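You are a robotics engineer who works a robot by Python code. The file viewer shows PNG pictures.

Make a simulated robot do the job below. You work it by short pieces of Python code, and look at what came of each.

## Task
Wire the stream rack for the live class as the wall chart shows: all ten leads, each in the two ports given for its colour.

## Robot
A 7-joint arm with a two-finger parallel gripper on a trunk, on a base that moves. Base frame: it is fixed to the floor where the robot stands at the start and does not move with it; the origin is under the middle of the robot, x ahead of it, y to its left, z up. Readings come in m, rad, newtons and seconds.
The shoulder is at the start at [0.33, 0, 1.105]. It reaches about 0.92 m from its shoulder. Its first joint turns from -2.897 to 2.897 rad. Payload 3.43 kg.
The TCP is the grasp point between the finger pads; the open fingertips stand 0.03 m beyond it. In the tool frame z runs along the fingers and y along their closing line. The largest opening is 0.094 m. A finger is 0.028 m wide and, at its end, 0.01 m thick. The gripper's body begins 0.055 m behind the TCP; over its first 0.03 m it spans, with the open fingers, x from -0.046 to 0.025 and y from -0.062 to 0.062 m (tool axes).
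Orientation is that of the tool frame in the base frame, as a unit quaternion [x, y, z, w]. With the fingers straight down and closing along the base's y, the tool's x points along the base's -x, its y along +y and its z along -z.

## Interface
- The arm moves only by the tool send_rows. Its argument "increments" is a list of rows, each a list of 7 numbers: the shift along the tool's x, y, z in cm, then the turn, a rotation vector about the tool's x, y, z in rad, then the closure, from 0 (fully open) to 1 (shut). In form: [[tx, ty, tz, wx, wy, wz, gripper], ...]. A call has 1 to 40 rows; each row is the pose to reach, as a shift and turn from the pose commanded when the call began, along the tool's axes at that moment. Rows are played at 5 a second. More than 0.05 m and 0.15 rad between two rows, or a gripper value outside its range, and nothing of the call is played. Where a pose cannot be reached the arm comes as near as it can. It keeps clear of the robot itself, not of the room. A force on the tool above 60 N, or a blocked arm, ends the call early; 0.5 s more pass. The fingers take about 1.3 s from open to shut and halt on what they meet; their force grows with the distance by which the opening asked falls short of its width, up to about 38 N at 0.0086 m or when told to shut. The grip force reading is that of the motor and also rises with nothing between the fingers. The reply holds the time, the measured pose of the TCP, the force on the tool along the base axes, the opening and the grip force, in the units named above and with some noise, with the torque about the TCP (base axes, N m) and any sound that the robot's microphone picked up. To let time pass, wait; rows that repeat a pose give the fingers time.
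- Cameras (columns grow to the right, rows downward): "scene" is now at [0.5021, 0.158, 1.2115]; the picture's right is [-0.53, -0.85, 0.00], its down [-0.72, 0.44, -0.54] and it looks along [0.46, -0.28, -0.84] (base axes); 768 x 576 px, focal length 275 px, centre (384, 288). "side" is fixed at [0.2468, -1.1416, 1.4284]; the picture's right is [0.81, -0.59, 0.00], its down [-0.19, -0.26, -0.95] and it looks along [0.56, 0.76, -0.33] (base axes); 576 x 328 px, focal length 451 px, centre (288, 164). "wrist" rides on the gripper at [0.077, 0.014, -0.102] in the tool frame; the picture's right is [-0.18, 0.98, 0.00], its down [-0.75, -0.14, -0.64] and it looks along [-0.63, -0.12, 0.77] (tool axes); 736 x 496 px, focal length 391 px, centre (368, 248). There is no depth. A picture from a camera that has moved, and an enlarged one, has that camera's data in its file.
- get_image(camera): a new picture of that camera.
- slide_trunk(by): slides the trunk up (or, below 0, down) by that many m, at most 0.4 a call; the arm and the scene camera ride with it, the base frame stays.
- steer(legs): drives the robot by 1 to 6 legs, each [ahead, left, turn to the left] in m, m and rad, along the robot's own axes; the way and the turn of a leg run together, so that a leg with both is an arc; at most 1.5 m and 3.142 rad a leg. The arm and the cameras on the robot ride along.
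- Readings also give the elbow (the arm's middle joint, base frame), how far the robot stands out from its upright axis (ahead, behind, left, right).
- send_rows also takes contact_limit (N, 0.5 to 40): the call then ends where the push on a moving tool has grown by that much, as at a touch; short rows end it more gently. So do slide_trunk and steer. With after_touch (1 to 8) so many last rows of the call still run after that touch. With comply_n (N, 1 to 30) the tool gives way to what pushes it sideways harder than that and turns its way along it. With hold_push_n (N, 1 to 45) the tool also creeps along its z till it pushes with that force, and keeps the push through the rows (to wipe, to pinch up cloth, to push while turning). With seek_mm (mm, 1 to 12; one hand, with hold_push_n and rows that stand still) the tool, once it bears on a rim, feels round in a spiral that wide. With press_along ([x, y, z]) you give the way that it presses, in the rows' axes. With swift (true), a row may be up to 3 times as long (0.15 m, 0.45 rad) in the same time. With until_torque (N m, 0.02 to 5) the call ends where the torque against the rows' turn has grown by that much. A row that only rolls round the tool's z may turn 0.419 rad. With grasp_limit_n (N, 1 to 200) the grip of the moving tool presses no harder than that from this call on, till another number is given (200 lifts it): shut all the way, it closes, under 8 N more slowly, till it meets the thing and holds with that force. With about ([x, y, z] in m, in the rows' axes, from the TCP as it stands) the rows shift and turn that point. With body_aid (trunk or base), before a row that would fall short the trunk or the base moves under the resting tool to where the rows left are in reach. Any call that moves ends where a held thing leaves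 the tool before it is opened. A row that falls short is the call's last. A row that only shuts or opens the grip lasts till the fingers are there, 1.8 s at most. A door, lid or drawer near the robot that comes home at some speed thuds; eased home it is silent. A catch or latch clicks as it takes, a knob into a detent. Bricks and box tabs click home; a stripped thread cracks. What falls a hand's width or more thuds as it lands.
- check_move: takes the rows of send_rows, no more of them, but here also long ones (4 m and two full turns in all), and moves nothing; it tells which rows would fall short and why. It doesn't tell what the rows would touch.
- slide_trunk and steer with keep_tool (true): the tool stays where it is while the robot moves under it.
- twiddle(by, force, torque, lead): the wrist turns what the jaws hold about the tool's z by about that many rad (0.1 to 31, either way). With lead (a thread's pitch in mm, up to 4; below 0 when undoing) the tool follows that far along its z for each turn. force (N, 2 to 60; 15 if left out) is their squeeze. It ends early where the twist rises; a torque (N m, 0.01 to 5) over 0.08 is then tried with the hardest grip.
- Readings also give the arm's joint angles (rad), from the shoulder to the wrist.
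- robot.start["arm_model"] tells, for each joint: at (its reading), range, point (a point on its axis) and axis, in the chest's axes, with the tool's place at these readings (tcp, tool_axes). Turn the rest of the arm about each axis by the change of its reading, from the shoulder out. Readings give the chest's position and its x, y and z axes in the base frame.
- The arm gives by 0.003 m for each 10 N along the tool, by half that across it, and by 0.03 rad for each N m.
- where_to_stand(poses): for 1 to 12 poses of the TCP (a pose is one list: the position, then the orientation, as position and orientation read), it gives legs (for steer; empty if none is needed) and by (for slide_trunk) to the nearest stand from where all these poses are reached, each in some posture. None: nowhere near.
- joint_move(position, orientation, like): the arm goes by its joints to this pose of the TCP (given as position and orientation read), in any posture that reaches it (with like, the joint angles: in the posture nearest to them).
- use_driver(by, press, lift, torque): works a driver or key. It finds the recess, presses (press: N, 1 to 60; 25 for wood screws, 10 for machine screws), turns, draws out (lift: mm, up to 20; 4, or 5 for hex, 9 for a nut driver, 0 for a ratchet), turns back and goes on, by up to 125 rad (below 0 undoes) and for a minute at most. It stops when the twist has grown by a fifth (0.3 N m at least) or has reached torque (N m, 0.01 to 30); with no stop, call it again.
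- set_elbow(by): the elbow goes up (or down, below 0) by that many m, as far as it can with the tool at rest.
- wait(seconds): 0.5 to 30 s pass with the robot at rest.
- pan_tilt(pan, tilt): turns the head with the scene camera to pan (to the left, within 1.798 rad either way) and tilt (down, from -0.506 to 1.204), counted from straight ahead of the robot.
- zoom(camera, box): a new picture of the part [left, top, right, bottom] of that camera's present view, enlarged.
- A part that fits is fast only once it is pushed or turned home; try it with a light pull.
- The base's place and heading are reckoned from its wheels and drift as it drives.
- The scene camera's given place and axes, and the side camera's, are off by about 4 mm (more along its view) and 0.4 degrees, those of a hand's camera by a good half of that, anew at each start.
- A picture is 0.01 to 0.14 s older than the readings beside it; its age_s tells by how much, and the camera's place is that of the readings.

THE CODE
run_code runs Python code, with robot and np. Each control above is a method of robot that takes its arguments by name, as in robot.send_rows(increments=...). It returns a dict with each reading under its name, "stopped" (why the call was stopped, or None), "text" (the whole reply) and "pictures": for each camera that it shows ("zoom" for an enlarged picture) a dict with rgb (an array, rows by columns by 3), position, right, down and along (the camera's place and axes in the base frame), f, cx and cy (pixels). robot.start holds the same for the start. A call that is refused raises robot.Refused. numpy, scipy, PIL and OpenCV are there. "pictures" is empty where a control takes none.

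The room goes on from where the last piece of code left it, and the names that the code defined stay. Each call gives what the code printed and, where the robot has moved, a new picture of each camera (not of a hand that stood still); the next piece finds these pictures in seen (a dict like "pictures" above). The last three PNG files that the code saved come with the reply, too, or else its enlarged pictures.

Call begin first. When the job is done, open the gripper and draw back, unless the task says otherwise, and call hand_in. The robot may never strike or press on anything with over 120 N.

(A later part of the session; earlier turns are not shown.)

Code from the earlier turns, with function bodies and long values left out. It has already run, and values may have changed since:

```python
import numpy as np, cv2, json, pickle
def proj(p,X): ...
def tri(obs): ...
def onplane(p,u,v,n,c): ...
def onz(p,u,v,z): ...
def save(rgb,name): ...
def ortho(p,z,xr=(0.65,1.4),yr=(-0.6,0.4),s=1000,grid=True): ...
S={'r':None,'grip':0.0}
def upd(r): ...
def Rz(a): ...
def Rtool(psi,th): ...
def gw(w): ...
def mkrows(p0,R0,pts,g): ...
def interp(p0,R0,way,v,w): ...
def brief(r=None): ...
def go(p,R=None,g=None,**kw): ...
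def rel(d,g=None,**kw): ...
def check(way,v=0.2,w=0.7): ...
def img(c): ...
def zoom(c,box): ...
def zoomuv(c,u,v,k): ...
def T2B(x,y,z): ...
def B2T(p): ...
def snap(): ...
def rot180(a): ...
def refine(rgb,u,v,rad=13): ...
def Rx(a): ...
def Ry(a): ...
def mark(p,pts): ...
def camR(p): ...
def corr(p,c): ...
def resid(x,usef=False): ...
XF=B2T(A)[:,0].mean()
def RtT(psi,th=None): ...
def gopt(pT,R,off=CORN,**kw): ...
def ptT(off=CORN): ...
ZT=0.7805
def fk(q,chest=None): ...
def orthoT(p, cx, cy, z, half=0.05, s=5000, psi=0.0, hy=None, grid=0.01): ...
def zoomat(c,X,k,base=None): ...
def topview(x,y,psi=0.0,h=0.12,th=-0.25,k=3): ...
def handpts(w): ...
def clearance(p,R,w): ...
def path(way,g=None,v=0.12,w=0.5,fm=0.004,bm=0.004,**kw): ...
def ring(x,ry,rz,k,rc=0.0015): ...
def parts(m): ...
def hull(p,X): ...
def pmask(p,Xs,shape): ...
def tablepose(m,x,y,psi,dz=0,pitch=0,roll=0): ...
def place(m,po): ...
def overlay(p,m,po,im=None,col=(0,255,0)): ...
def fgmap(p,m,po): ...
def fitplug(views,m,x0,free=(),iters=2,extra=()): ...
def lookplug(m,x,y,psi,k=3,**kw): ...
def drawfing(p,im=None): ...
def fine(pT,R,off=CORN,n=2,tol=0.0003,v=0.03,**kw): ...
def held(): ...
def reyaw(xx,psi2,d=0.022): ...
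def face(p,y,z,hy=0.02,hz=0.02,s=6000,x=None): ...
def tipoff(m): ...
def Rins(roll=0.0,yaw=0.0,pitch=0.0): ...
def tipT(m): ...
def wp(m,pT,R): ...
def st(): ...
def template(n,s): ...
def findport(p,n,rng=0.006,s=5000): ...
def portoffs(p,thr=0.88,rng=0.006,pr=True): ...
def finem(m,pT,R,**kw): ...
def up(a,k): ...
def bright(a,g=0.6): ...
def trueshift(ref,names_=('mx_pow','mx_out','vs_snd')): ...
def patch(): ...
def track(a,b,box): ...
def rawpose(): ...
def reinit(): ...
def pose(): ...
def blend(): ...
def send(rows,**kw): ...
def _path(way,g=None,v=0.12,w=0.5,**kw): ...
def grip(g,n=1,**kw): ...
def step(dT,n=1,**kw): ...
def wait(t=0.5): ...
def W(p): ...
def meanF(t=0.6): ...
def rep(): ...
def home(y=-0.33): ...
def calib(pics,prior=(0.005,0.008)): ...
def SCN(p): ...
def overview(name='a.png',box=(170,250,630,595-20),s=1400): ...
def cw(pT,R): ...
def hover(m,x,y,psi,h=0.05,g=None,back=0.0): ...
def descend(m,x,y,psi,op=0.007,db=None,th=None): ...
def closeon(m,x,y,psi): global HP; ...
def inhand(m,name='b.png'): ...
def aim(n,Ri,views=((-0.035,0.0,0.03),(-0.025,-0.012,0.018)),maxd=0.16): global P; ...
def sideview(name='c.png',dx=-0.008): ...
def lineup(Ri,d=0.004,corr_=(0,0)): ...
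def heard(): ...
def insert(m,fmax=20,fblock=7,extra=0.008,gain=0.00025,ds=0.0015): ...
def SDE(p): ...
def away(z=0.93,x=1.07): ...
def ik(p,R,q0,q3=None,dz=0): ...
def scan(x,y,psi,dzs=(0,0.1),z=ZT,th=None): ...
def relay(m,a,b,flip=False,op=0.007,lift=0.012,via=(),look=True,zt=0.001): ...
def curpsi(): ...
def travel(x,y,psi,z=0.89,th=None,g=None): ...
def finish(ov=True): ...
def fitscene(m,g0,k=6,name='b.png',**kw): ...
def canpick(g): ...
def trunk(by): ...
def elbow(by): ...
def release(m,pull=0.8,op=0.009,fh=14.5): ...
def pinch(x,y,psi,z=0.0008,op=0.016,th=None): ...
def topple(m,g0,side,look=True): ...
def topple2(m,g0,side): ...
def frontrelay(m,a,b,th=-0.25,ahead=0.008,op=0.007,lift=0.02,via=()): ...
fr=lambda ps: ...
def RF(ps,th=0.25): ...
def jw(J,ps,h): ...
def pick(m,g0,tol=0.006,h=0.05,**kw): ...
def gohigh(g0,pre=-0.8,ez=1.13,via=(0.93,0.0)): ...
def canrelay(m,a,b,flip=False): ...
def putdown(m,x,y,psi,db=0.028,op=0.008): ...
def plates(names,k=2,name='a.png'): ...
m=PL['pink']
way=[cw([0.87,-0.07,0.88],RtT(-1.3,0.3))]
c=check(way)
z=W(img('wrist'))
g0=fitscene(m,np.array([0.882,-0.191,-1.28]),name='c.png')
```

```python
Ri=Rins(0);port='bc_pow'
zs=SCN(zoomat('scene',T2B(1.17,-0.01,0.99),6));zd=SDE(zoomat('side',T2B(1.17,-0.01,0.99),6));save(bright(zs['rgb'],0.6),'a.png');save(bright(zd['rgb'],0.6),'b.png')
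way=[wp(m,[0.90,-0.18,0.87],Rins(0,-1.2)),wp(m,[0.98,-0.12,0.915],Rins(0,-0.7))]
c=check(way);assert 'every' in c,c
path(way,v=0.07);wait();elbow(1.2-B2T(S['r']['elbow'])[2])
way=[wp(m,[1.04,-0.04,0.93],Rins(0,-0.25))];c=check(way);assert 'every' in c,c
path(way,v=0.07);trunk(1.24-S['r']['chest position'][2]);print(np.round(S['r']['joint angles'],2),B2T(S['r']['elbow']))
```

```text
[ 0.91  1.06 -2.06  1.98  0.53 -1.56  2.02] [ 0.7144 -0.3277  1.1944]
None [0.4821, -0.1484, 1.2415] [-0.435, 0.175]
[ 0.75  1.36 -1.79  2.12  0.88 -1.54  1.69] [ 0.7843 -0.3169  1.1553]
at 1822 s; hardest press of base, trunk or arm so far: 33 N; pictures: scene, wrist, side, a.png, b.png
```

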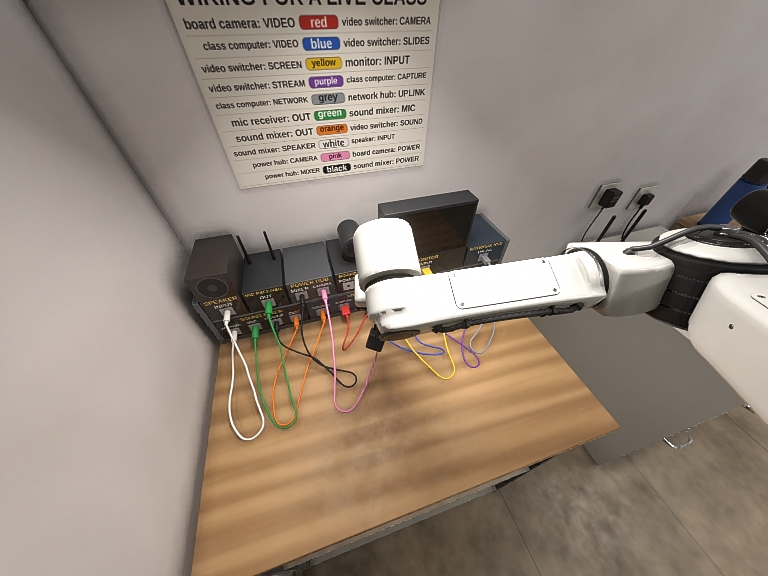

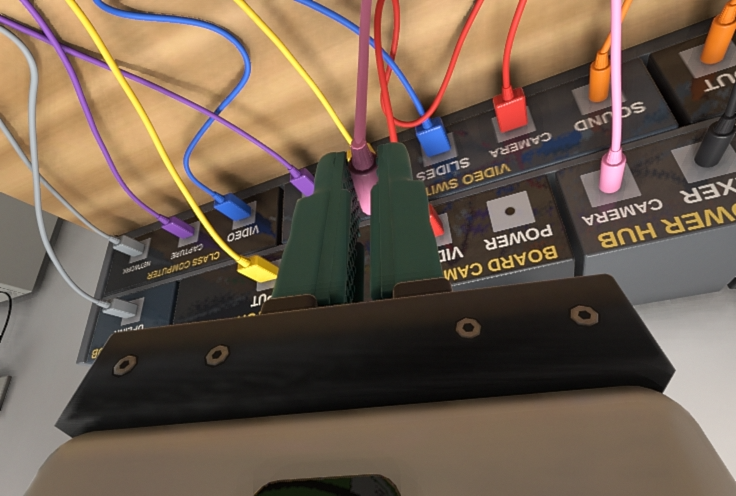

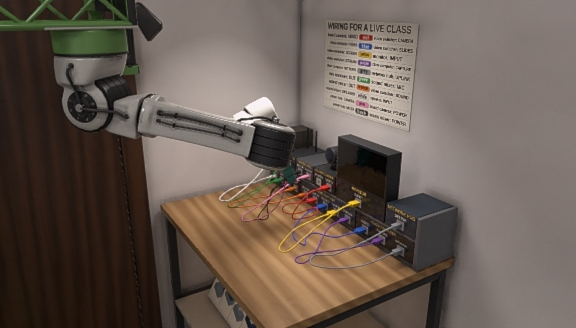

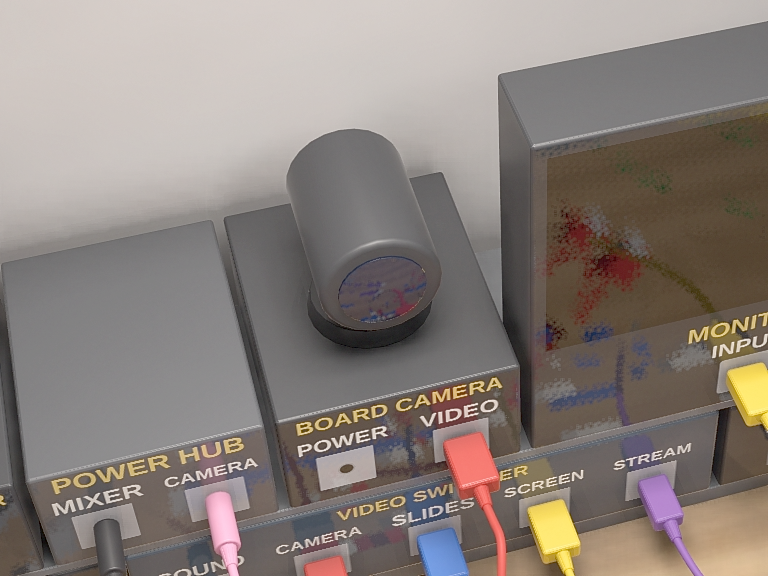

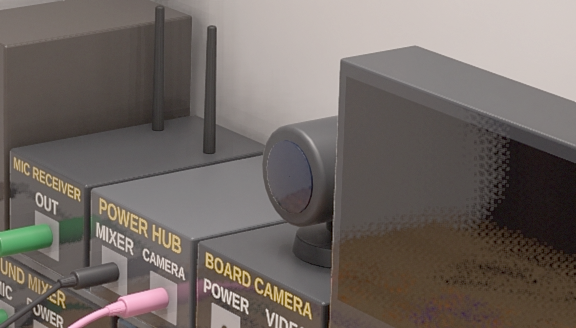

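```python
o1,d1=np.array(zs['position']),None
def rayp(p,u,v):
    d=np.array(p['along'])+(u-p['cx'])/p['f']*np.array(p['right'])+(v-p['cy'])/p['f']*np.array(p['down']);return np.array(p['position']),d/np.linalg.norm(d)
A=np.zeros((3,3));bb=np.zeros(3)
for p,uv in((zs,(382,289)),(zd,(290,175))):
    o,d=rayp(p,*uv);M=np.eye(3)-np.outer(d,d);A+=M;bb+=M@o
lens=B2T(np.linalg.solve(A,bb));print('lens',lens);assert lens[0]>XF
way=[wp(m,[1.10,0.017,0.925],Ri)];c=check(way);assert 'every' in c,c
path(way,v=0.06);aim(port,Ri,views=((-0.035,0.0,0.03),(-0.025,0.0,0.018)));lineup(Ri,0.005,(-0.0012,0.0015));sideview();inhand(m);plates(['ph_cam','bc_vid','bc_pow','vs_sld','vs_cam']);print(B2T(S['r']['elbow']))
```

```text
lens [ 1.1727 -0.0111  0.9793]
{}
{}
port offset [0. 0.]
F0 [-0.0821  0.2436 -0.32  ]
[ 0.8229 -0.2499  1.1471]
at 1829 s; hardest press of base, trunk or arm so far: 33 N; pictures: scene, wrist, side, c.png, b.png, a.png
```

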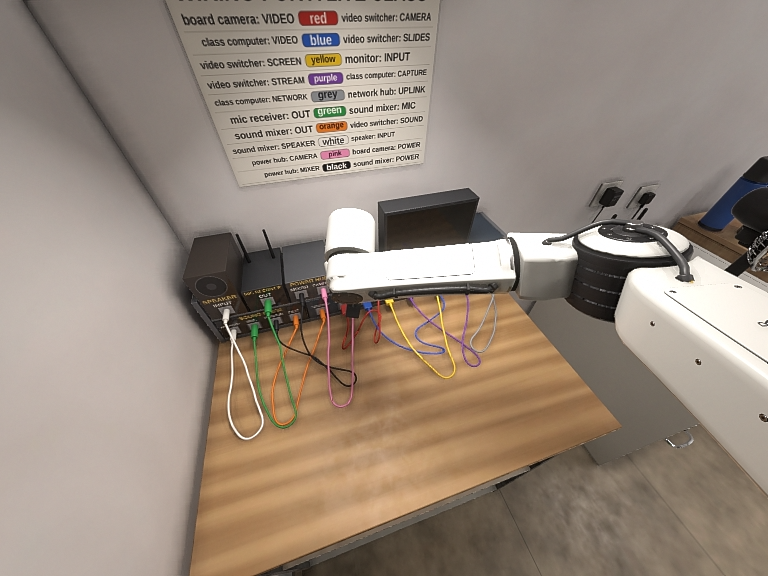

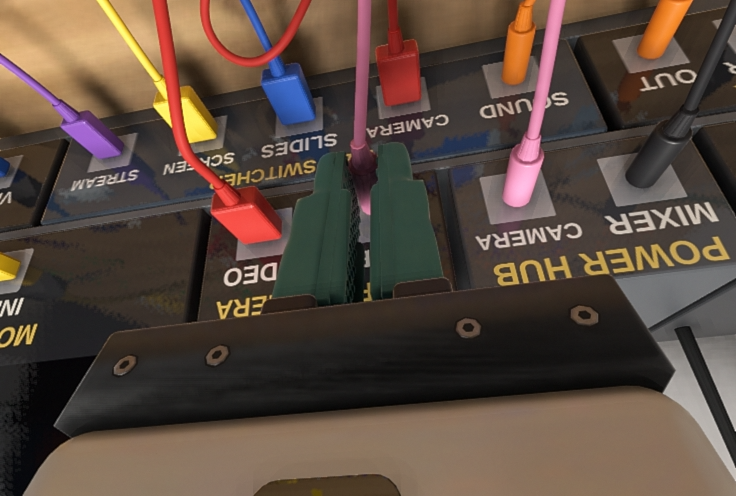

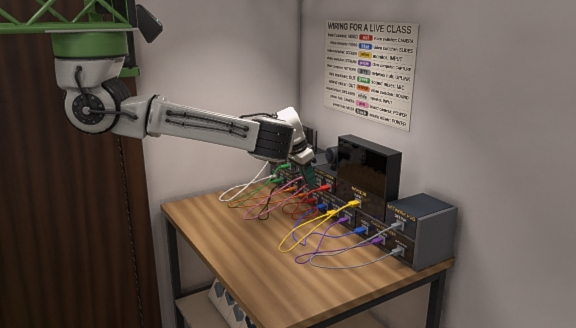

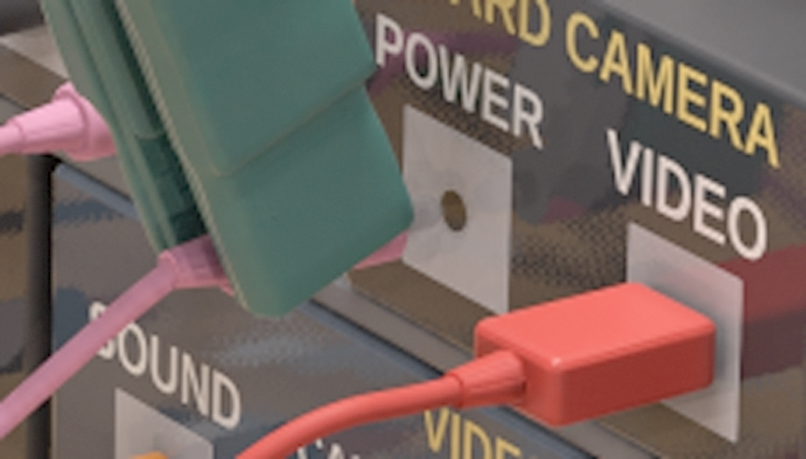

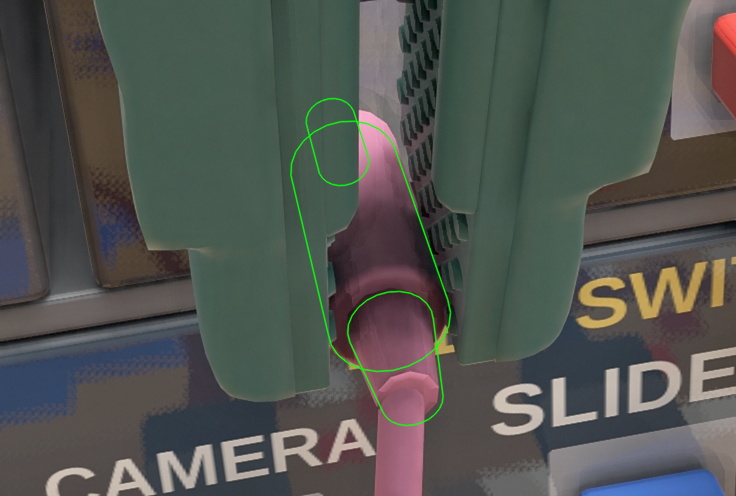

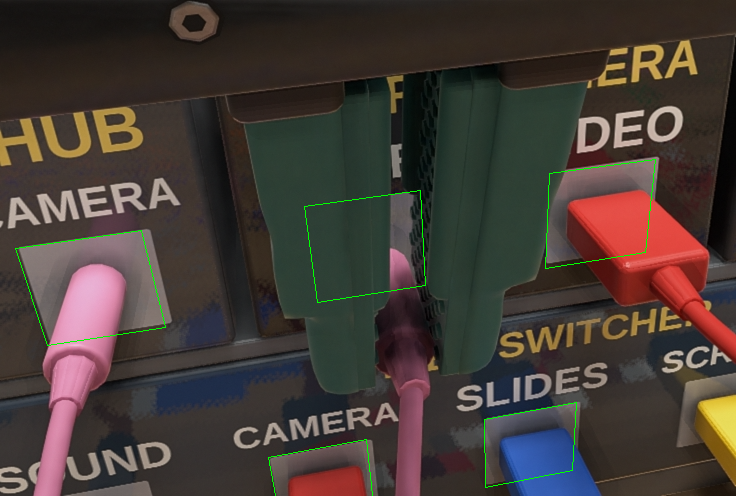

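```python
step([0,0.0003,0],1);wait();print(finish())
```

```text
[-3.5 -0.9  1.5] [-0.1  0.2  0. ] 
[-2.  -0.9  1.5] [-0.3 -0.  -0. ] 
[-0.5 -0.9  1.5] [ 0.1 -0.3  0. ] 
[ 1.  -0.9  1.5] [-1.3 -2.7 -0.7] 
[ 2.5 -1.5  1.3] [-3.3 -0.9 -0.8] 
[ 4.  -1.7  1.1] [-5.4 -1.9 -0.4] 
[ 5.5 -2.2  1.1] [-7.7 -1.7  2.2] 
[ 7.  -2.6  1.7] [-11.4  -1.1  -0.1] 
[ 8.5 -2.7  1.7] [-8.9 -1.1  0. ] 
[10.  -2.8  1.7] [-9.2  0.3  0.3] heard: snap
snap
home [11.  -2.8  1.7] [-9.5 -0.   0.7] []
home [12.  -2.8  1.7] [-10.9  -0.4   0.8] []
home [13.  -2.8  1.7] [-13.1  -0.4   1.2] []
home [14.  -2.8  1.7] [-15.9  -0.4   1.2] []
pull [ 1.2  2.9 -2. ] at [ 8.  -2.8  1.7] []
True
at 1859 s; hardest press of base, trunk or arm so far: 33 N; pictures: scene, wrist, side, c.png, a.png
```

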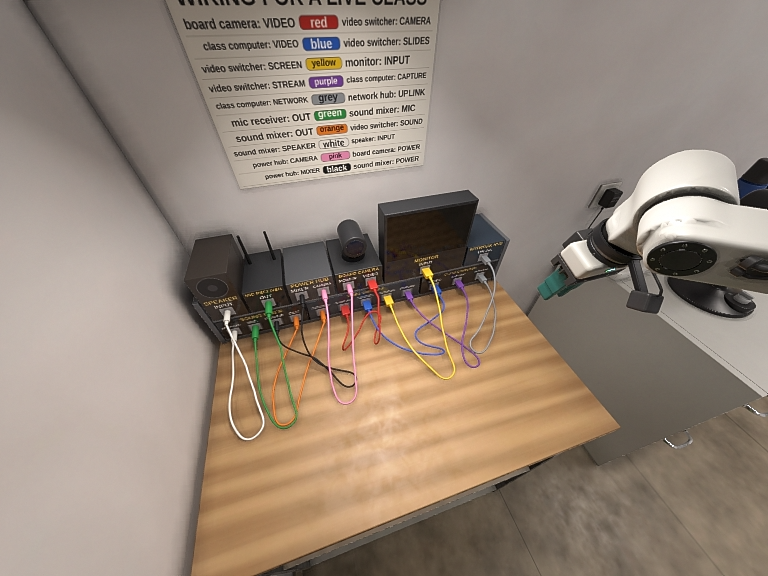

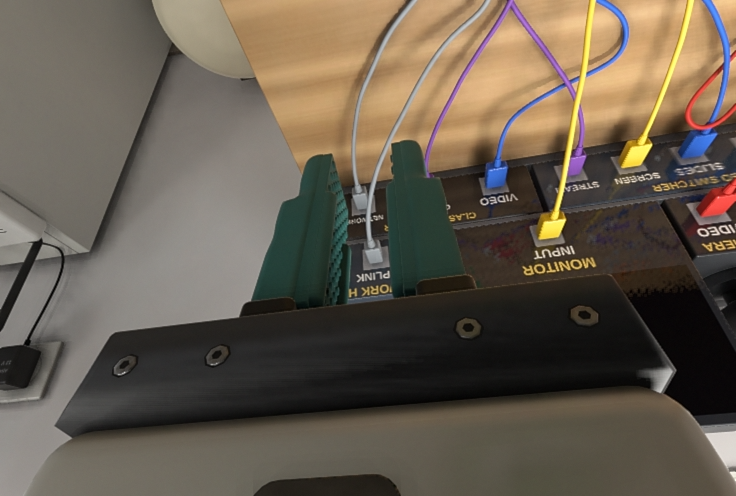

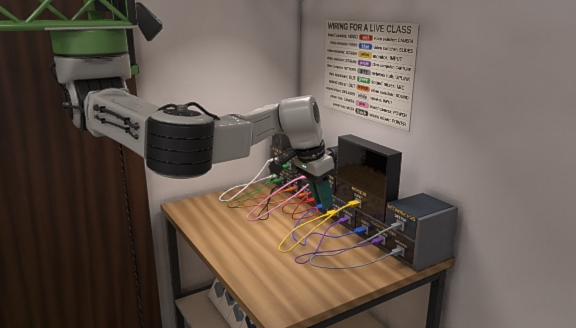

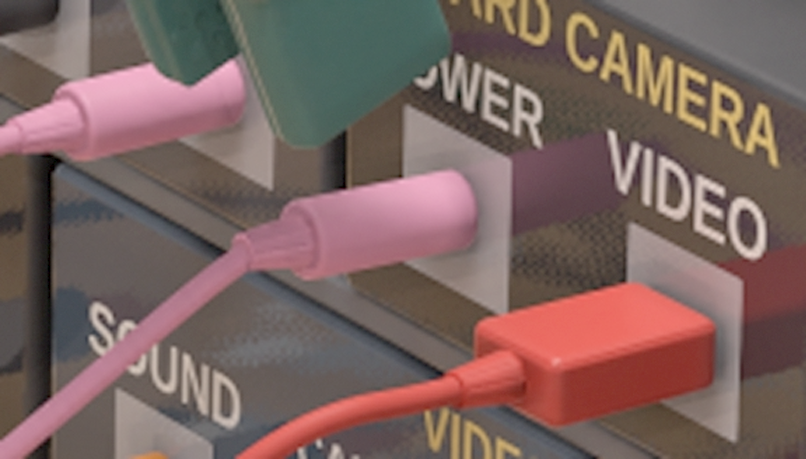

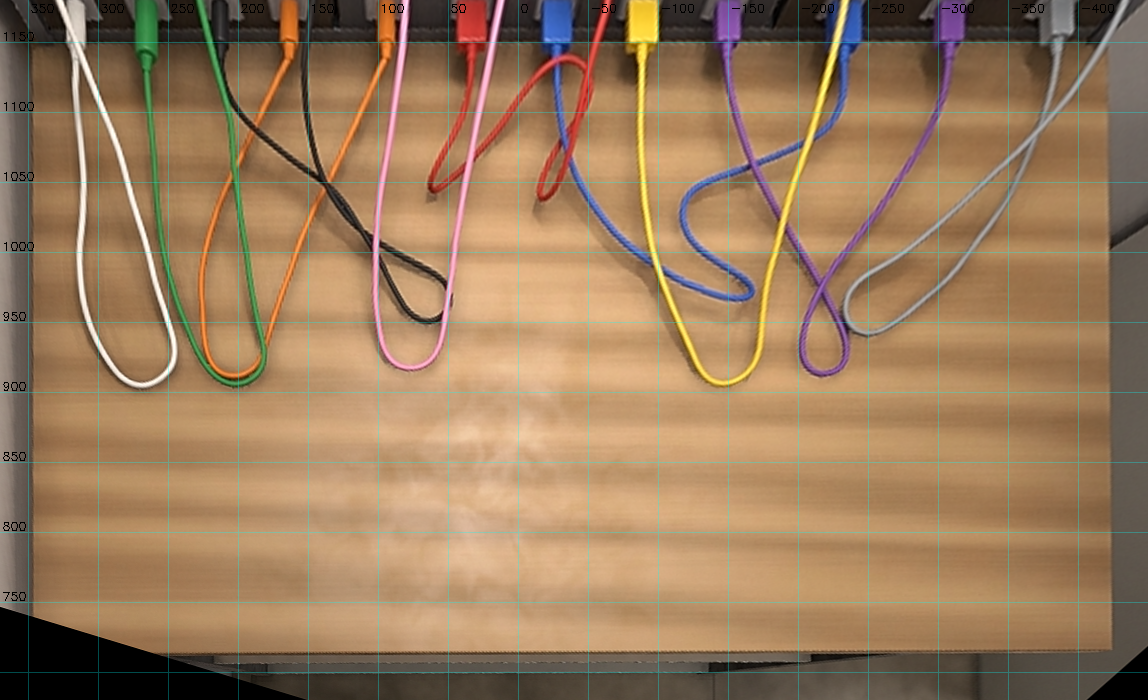

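```python
grip(0.0,2);wait(2)
save(zoom('scene',(160,0,450,200))['rgb'],'a.png')
save(bright(zoom('scene',(185,240,360,371))['rgb'],0.7),'b.png')
save(bright(zoom('scene',(330,215,520,357))['rgb'],0.7),'c.png')
```

```text
at 1863 s; hardest press of base, trunk or arm so far: 33 N; pictures: scene, wrist, side, a.png, b.png, c.png
```

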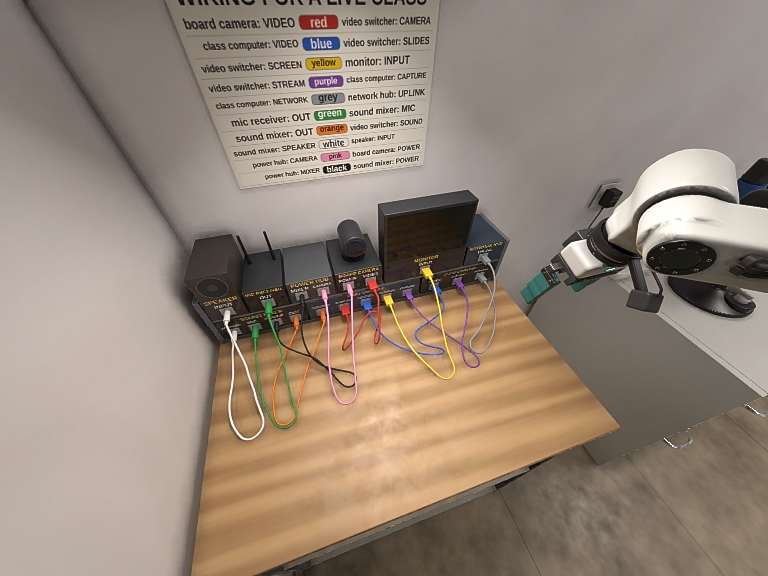

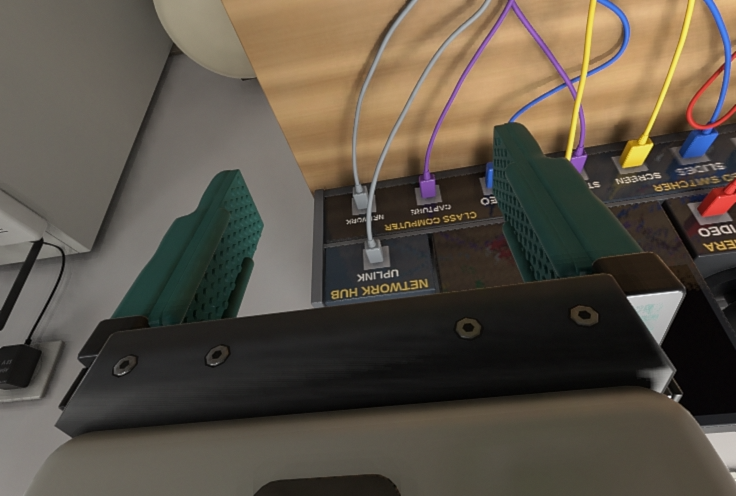

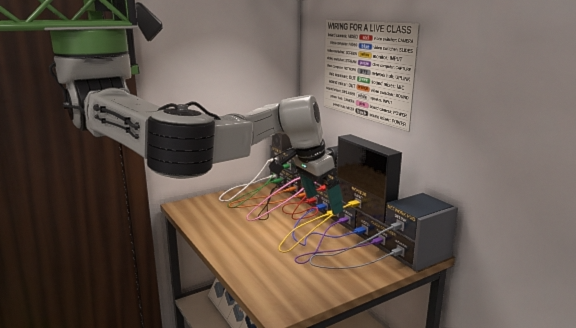

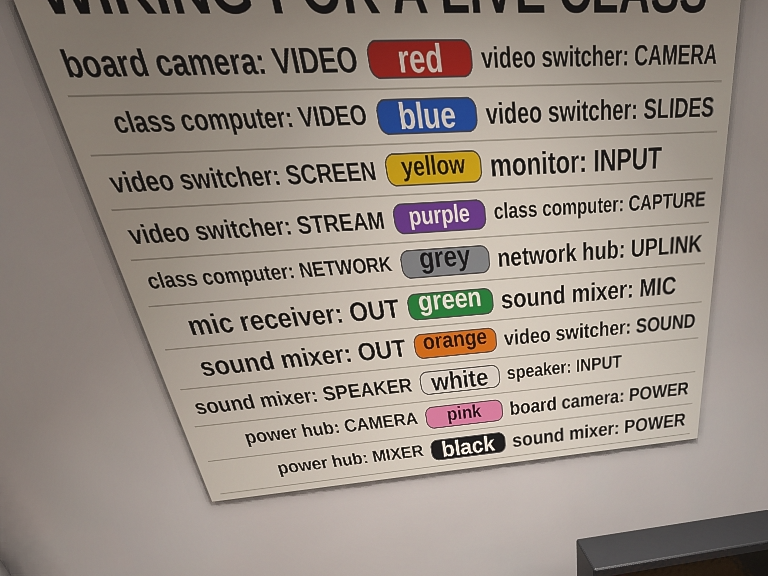

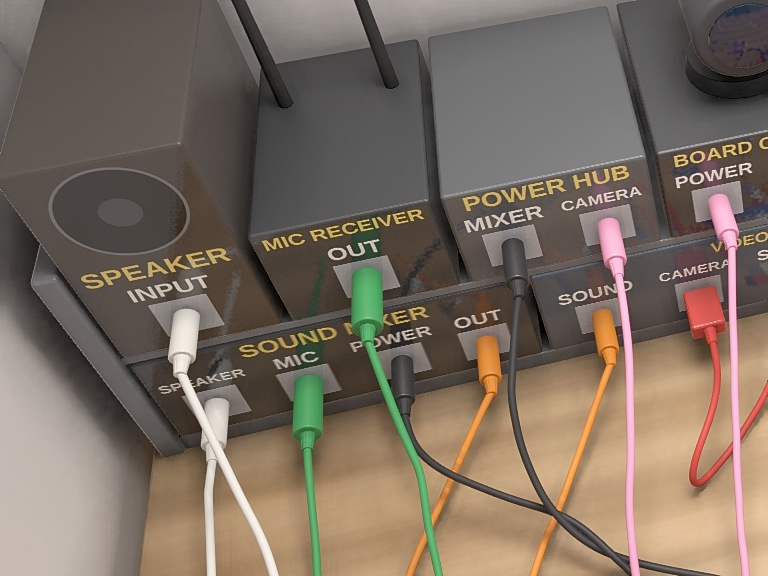

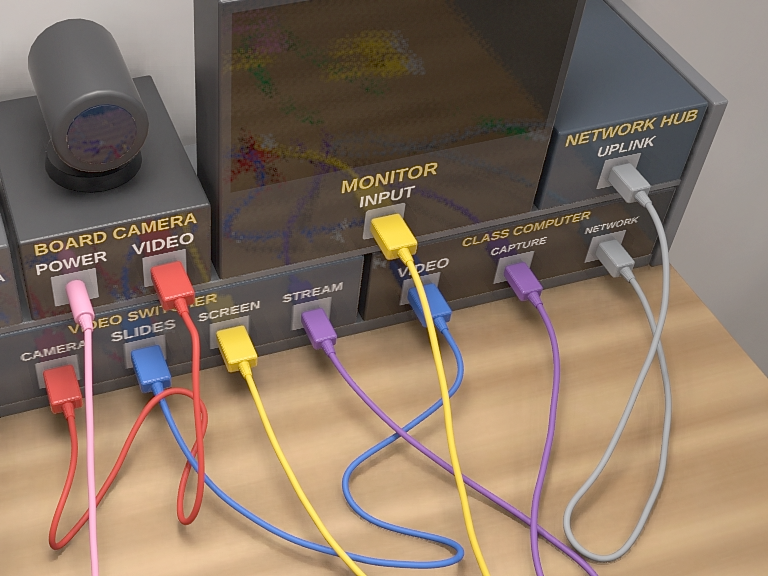

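```python
r=upd(robot.slide_trunk(by=0.15));wait();reinit();print(r['stopped'],ptT())
way=[cw([0.84,-0.33,1.17],RtT(0,0.3))];c=check(way);print(c)
if 'every' in c: path(way,v=0.1)
wait(3);brief()
for n,bx in(('a.png',(262,152,332,202)),('b.png',(300,174,370,232)),('c.png',(342,196,422,264))):
    save(up(bright(zoom('side',bx)['rgb'],0.7),2),n)
```

```text
None [ 0.9154 -0.329   1.136 ]
every row is in reach
p [ 0.8149 -0.4014  1.2028] F [0.2, -1.1, 0.0] M [-0.01, 0.0, -0.02] w 0.0937 gf 0.1 q [ 1.73  1.61 -1.65  2.46  1.33 -1.27  0.78] stop None mean force: [-0.02, 0.11, -0.15] | hardest press of base, trunk or arm so far: 33 N | stops so far: 1
at 1870 s; hardest press of base, trunk or arm so far: 33 N; pictures: scene, wrist, side, a.png, b.png, c.png
```

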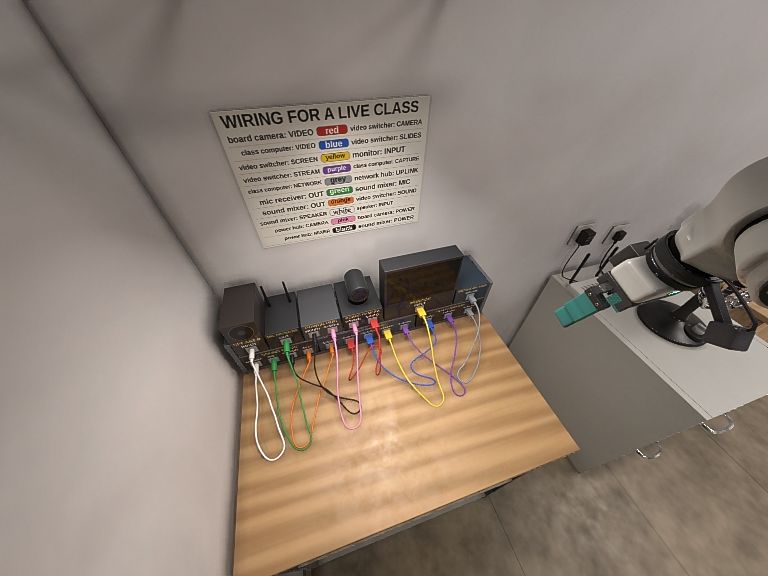

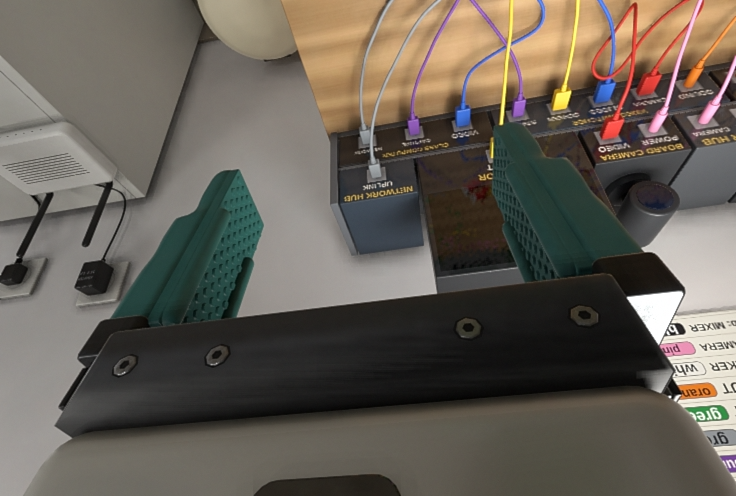

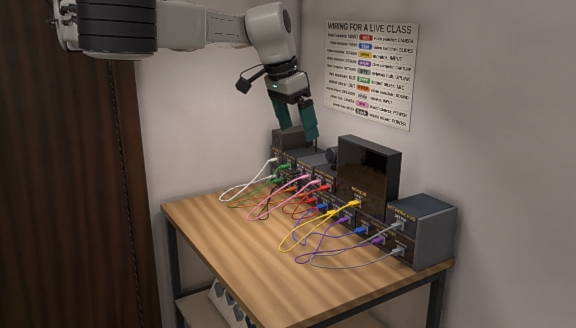

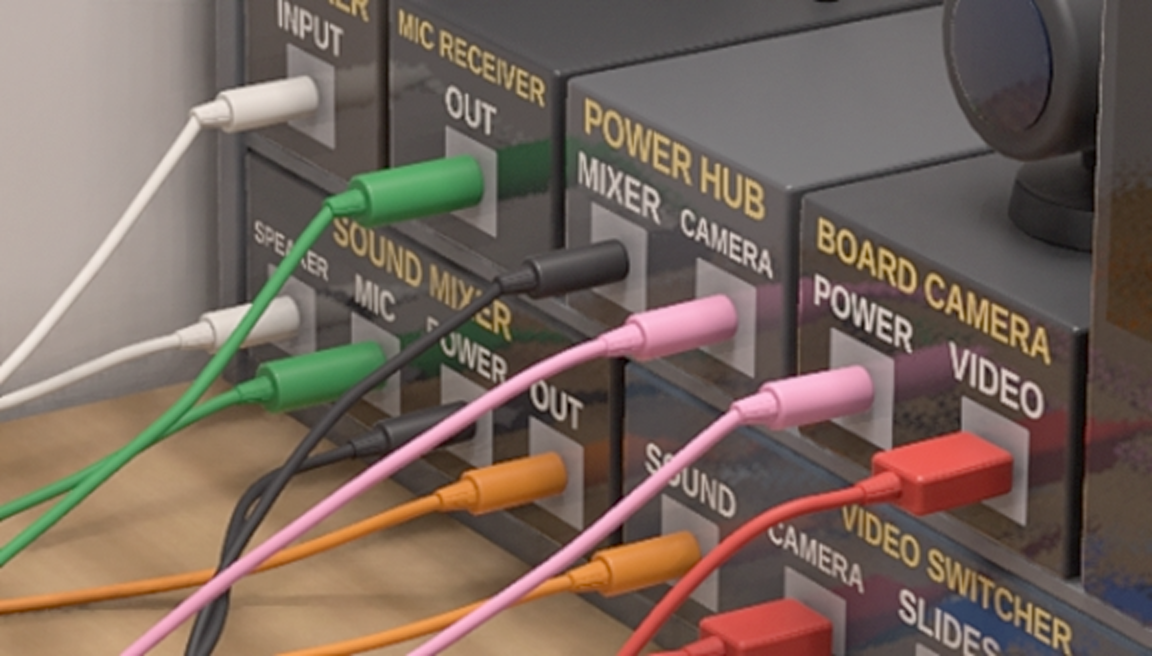

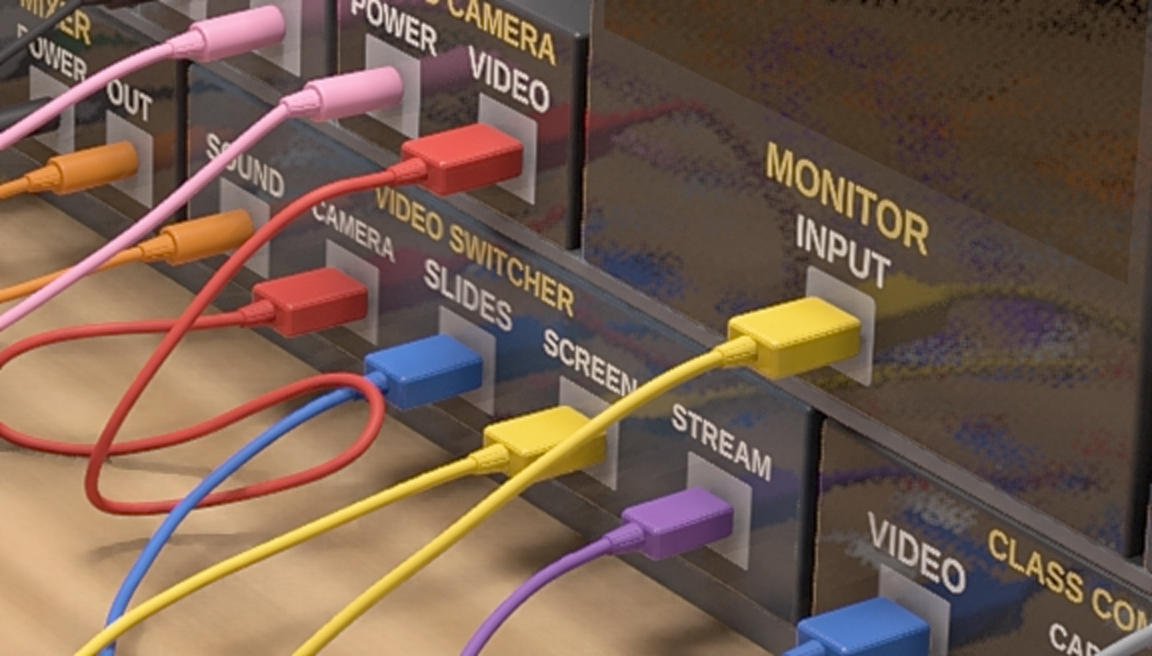

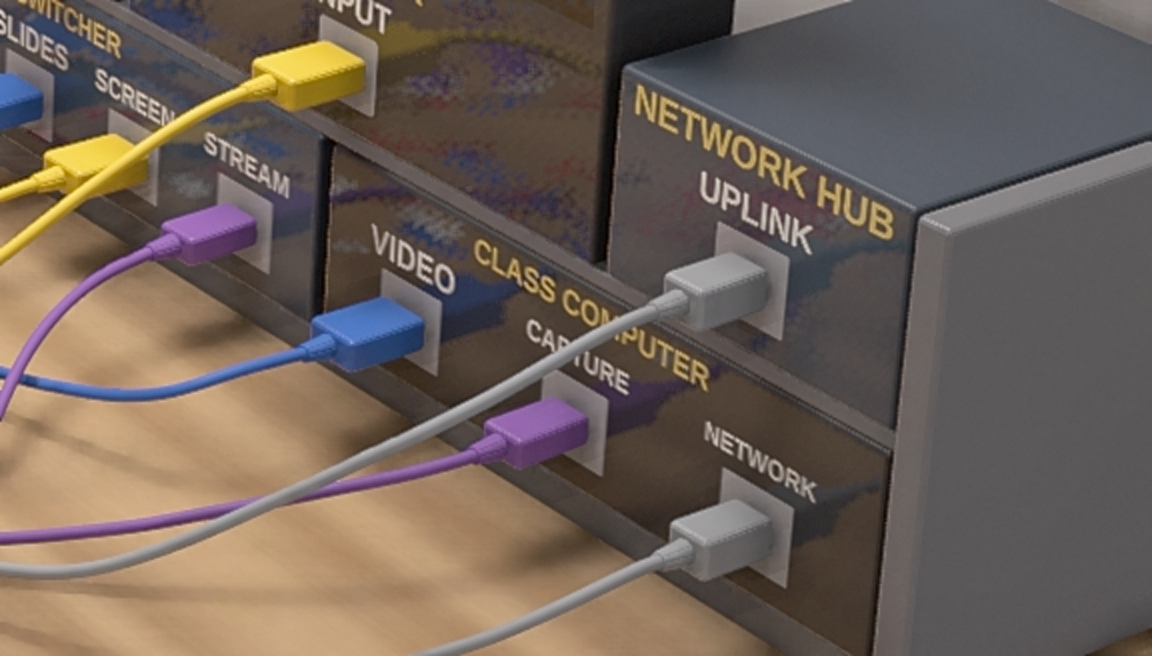

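Request:
hand_in()

```text
Handed in.
```

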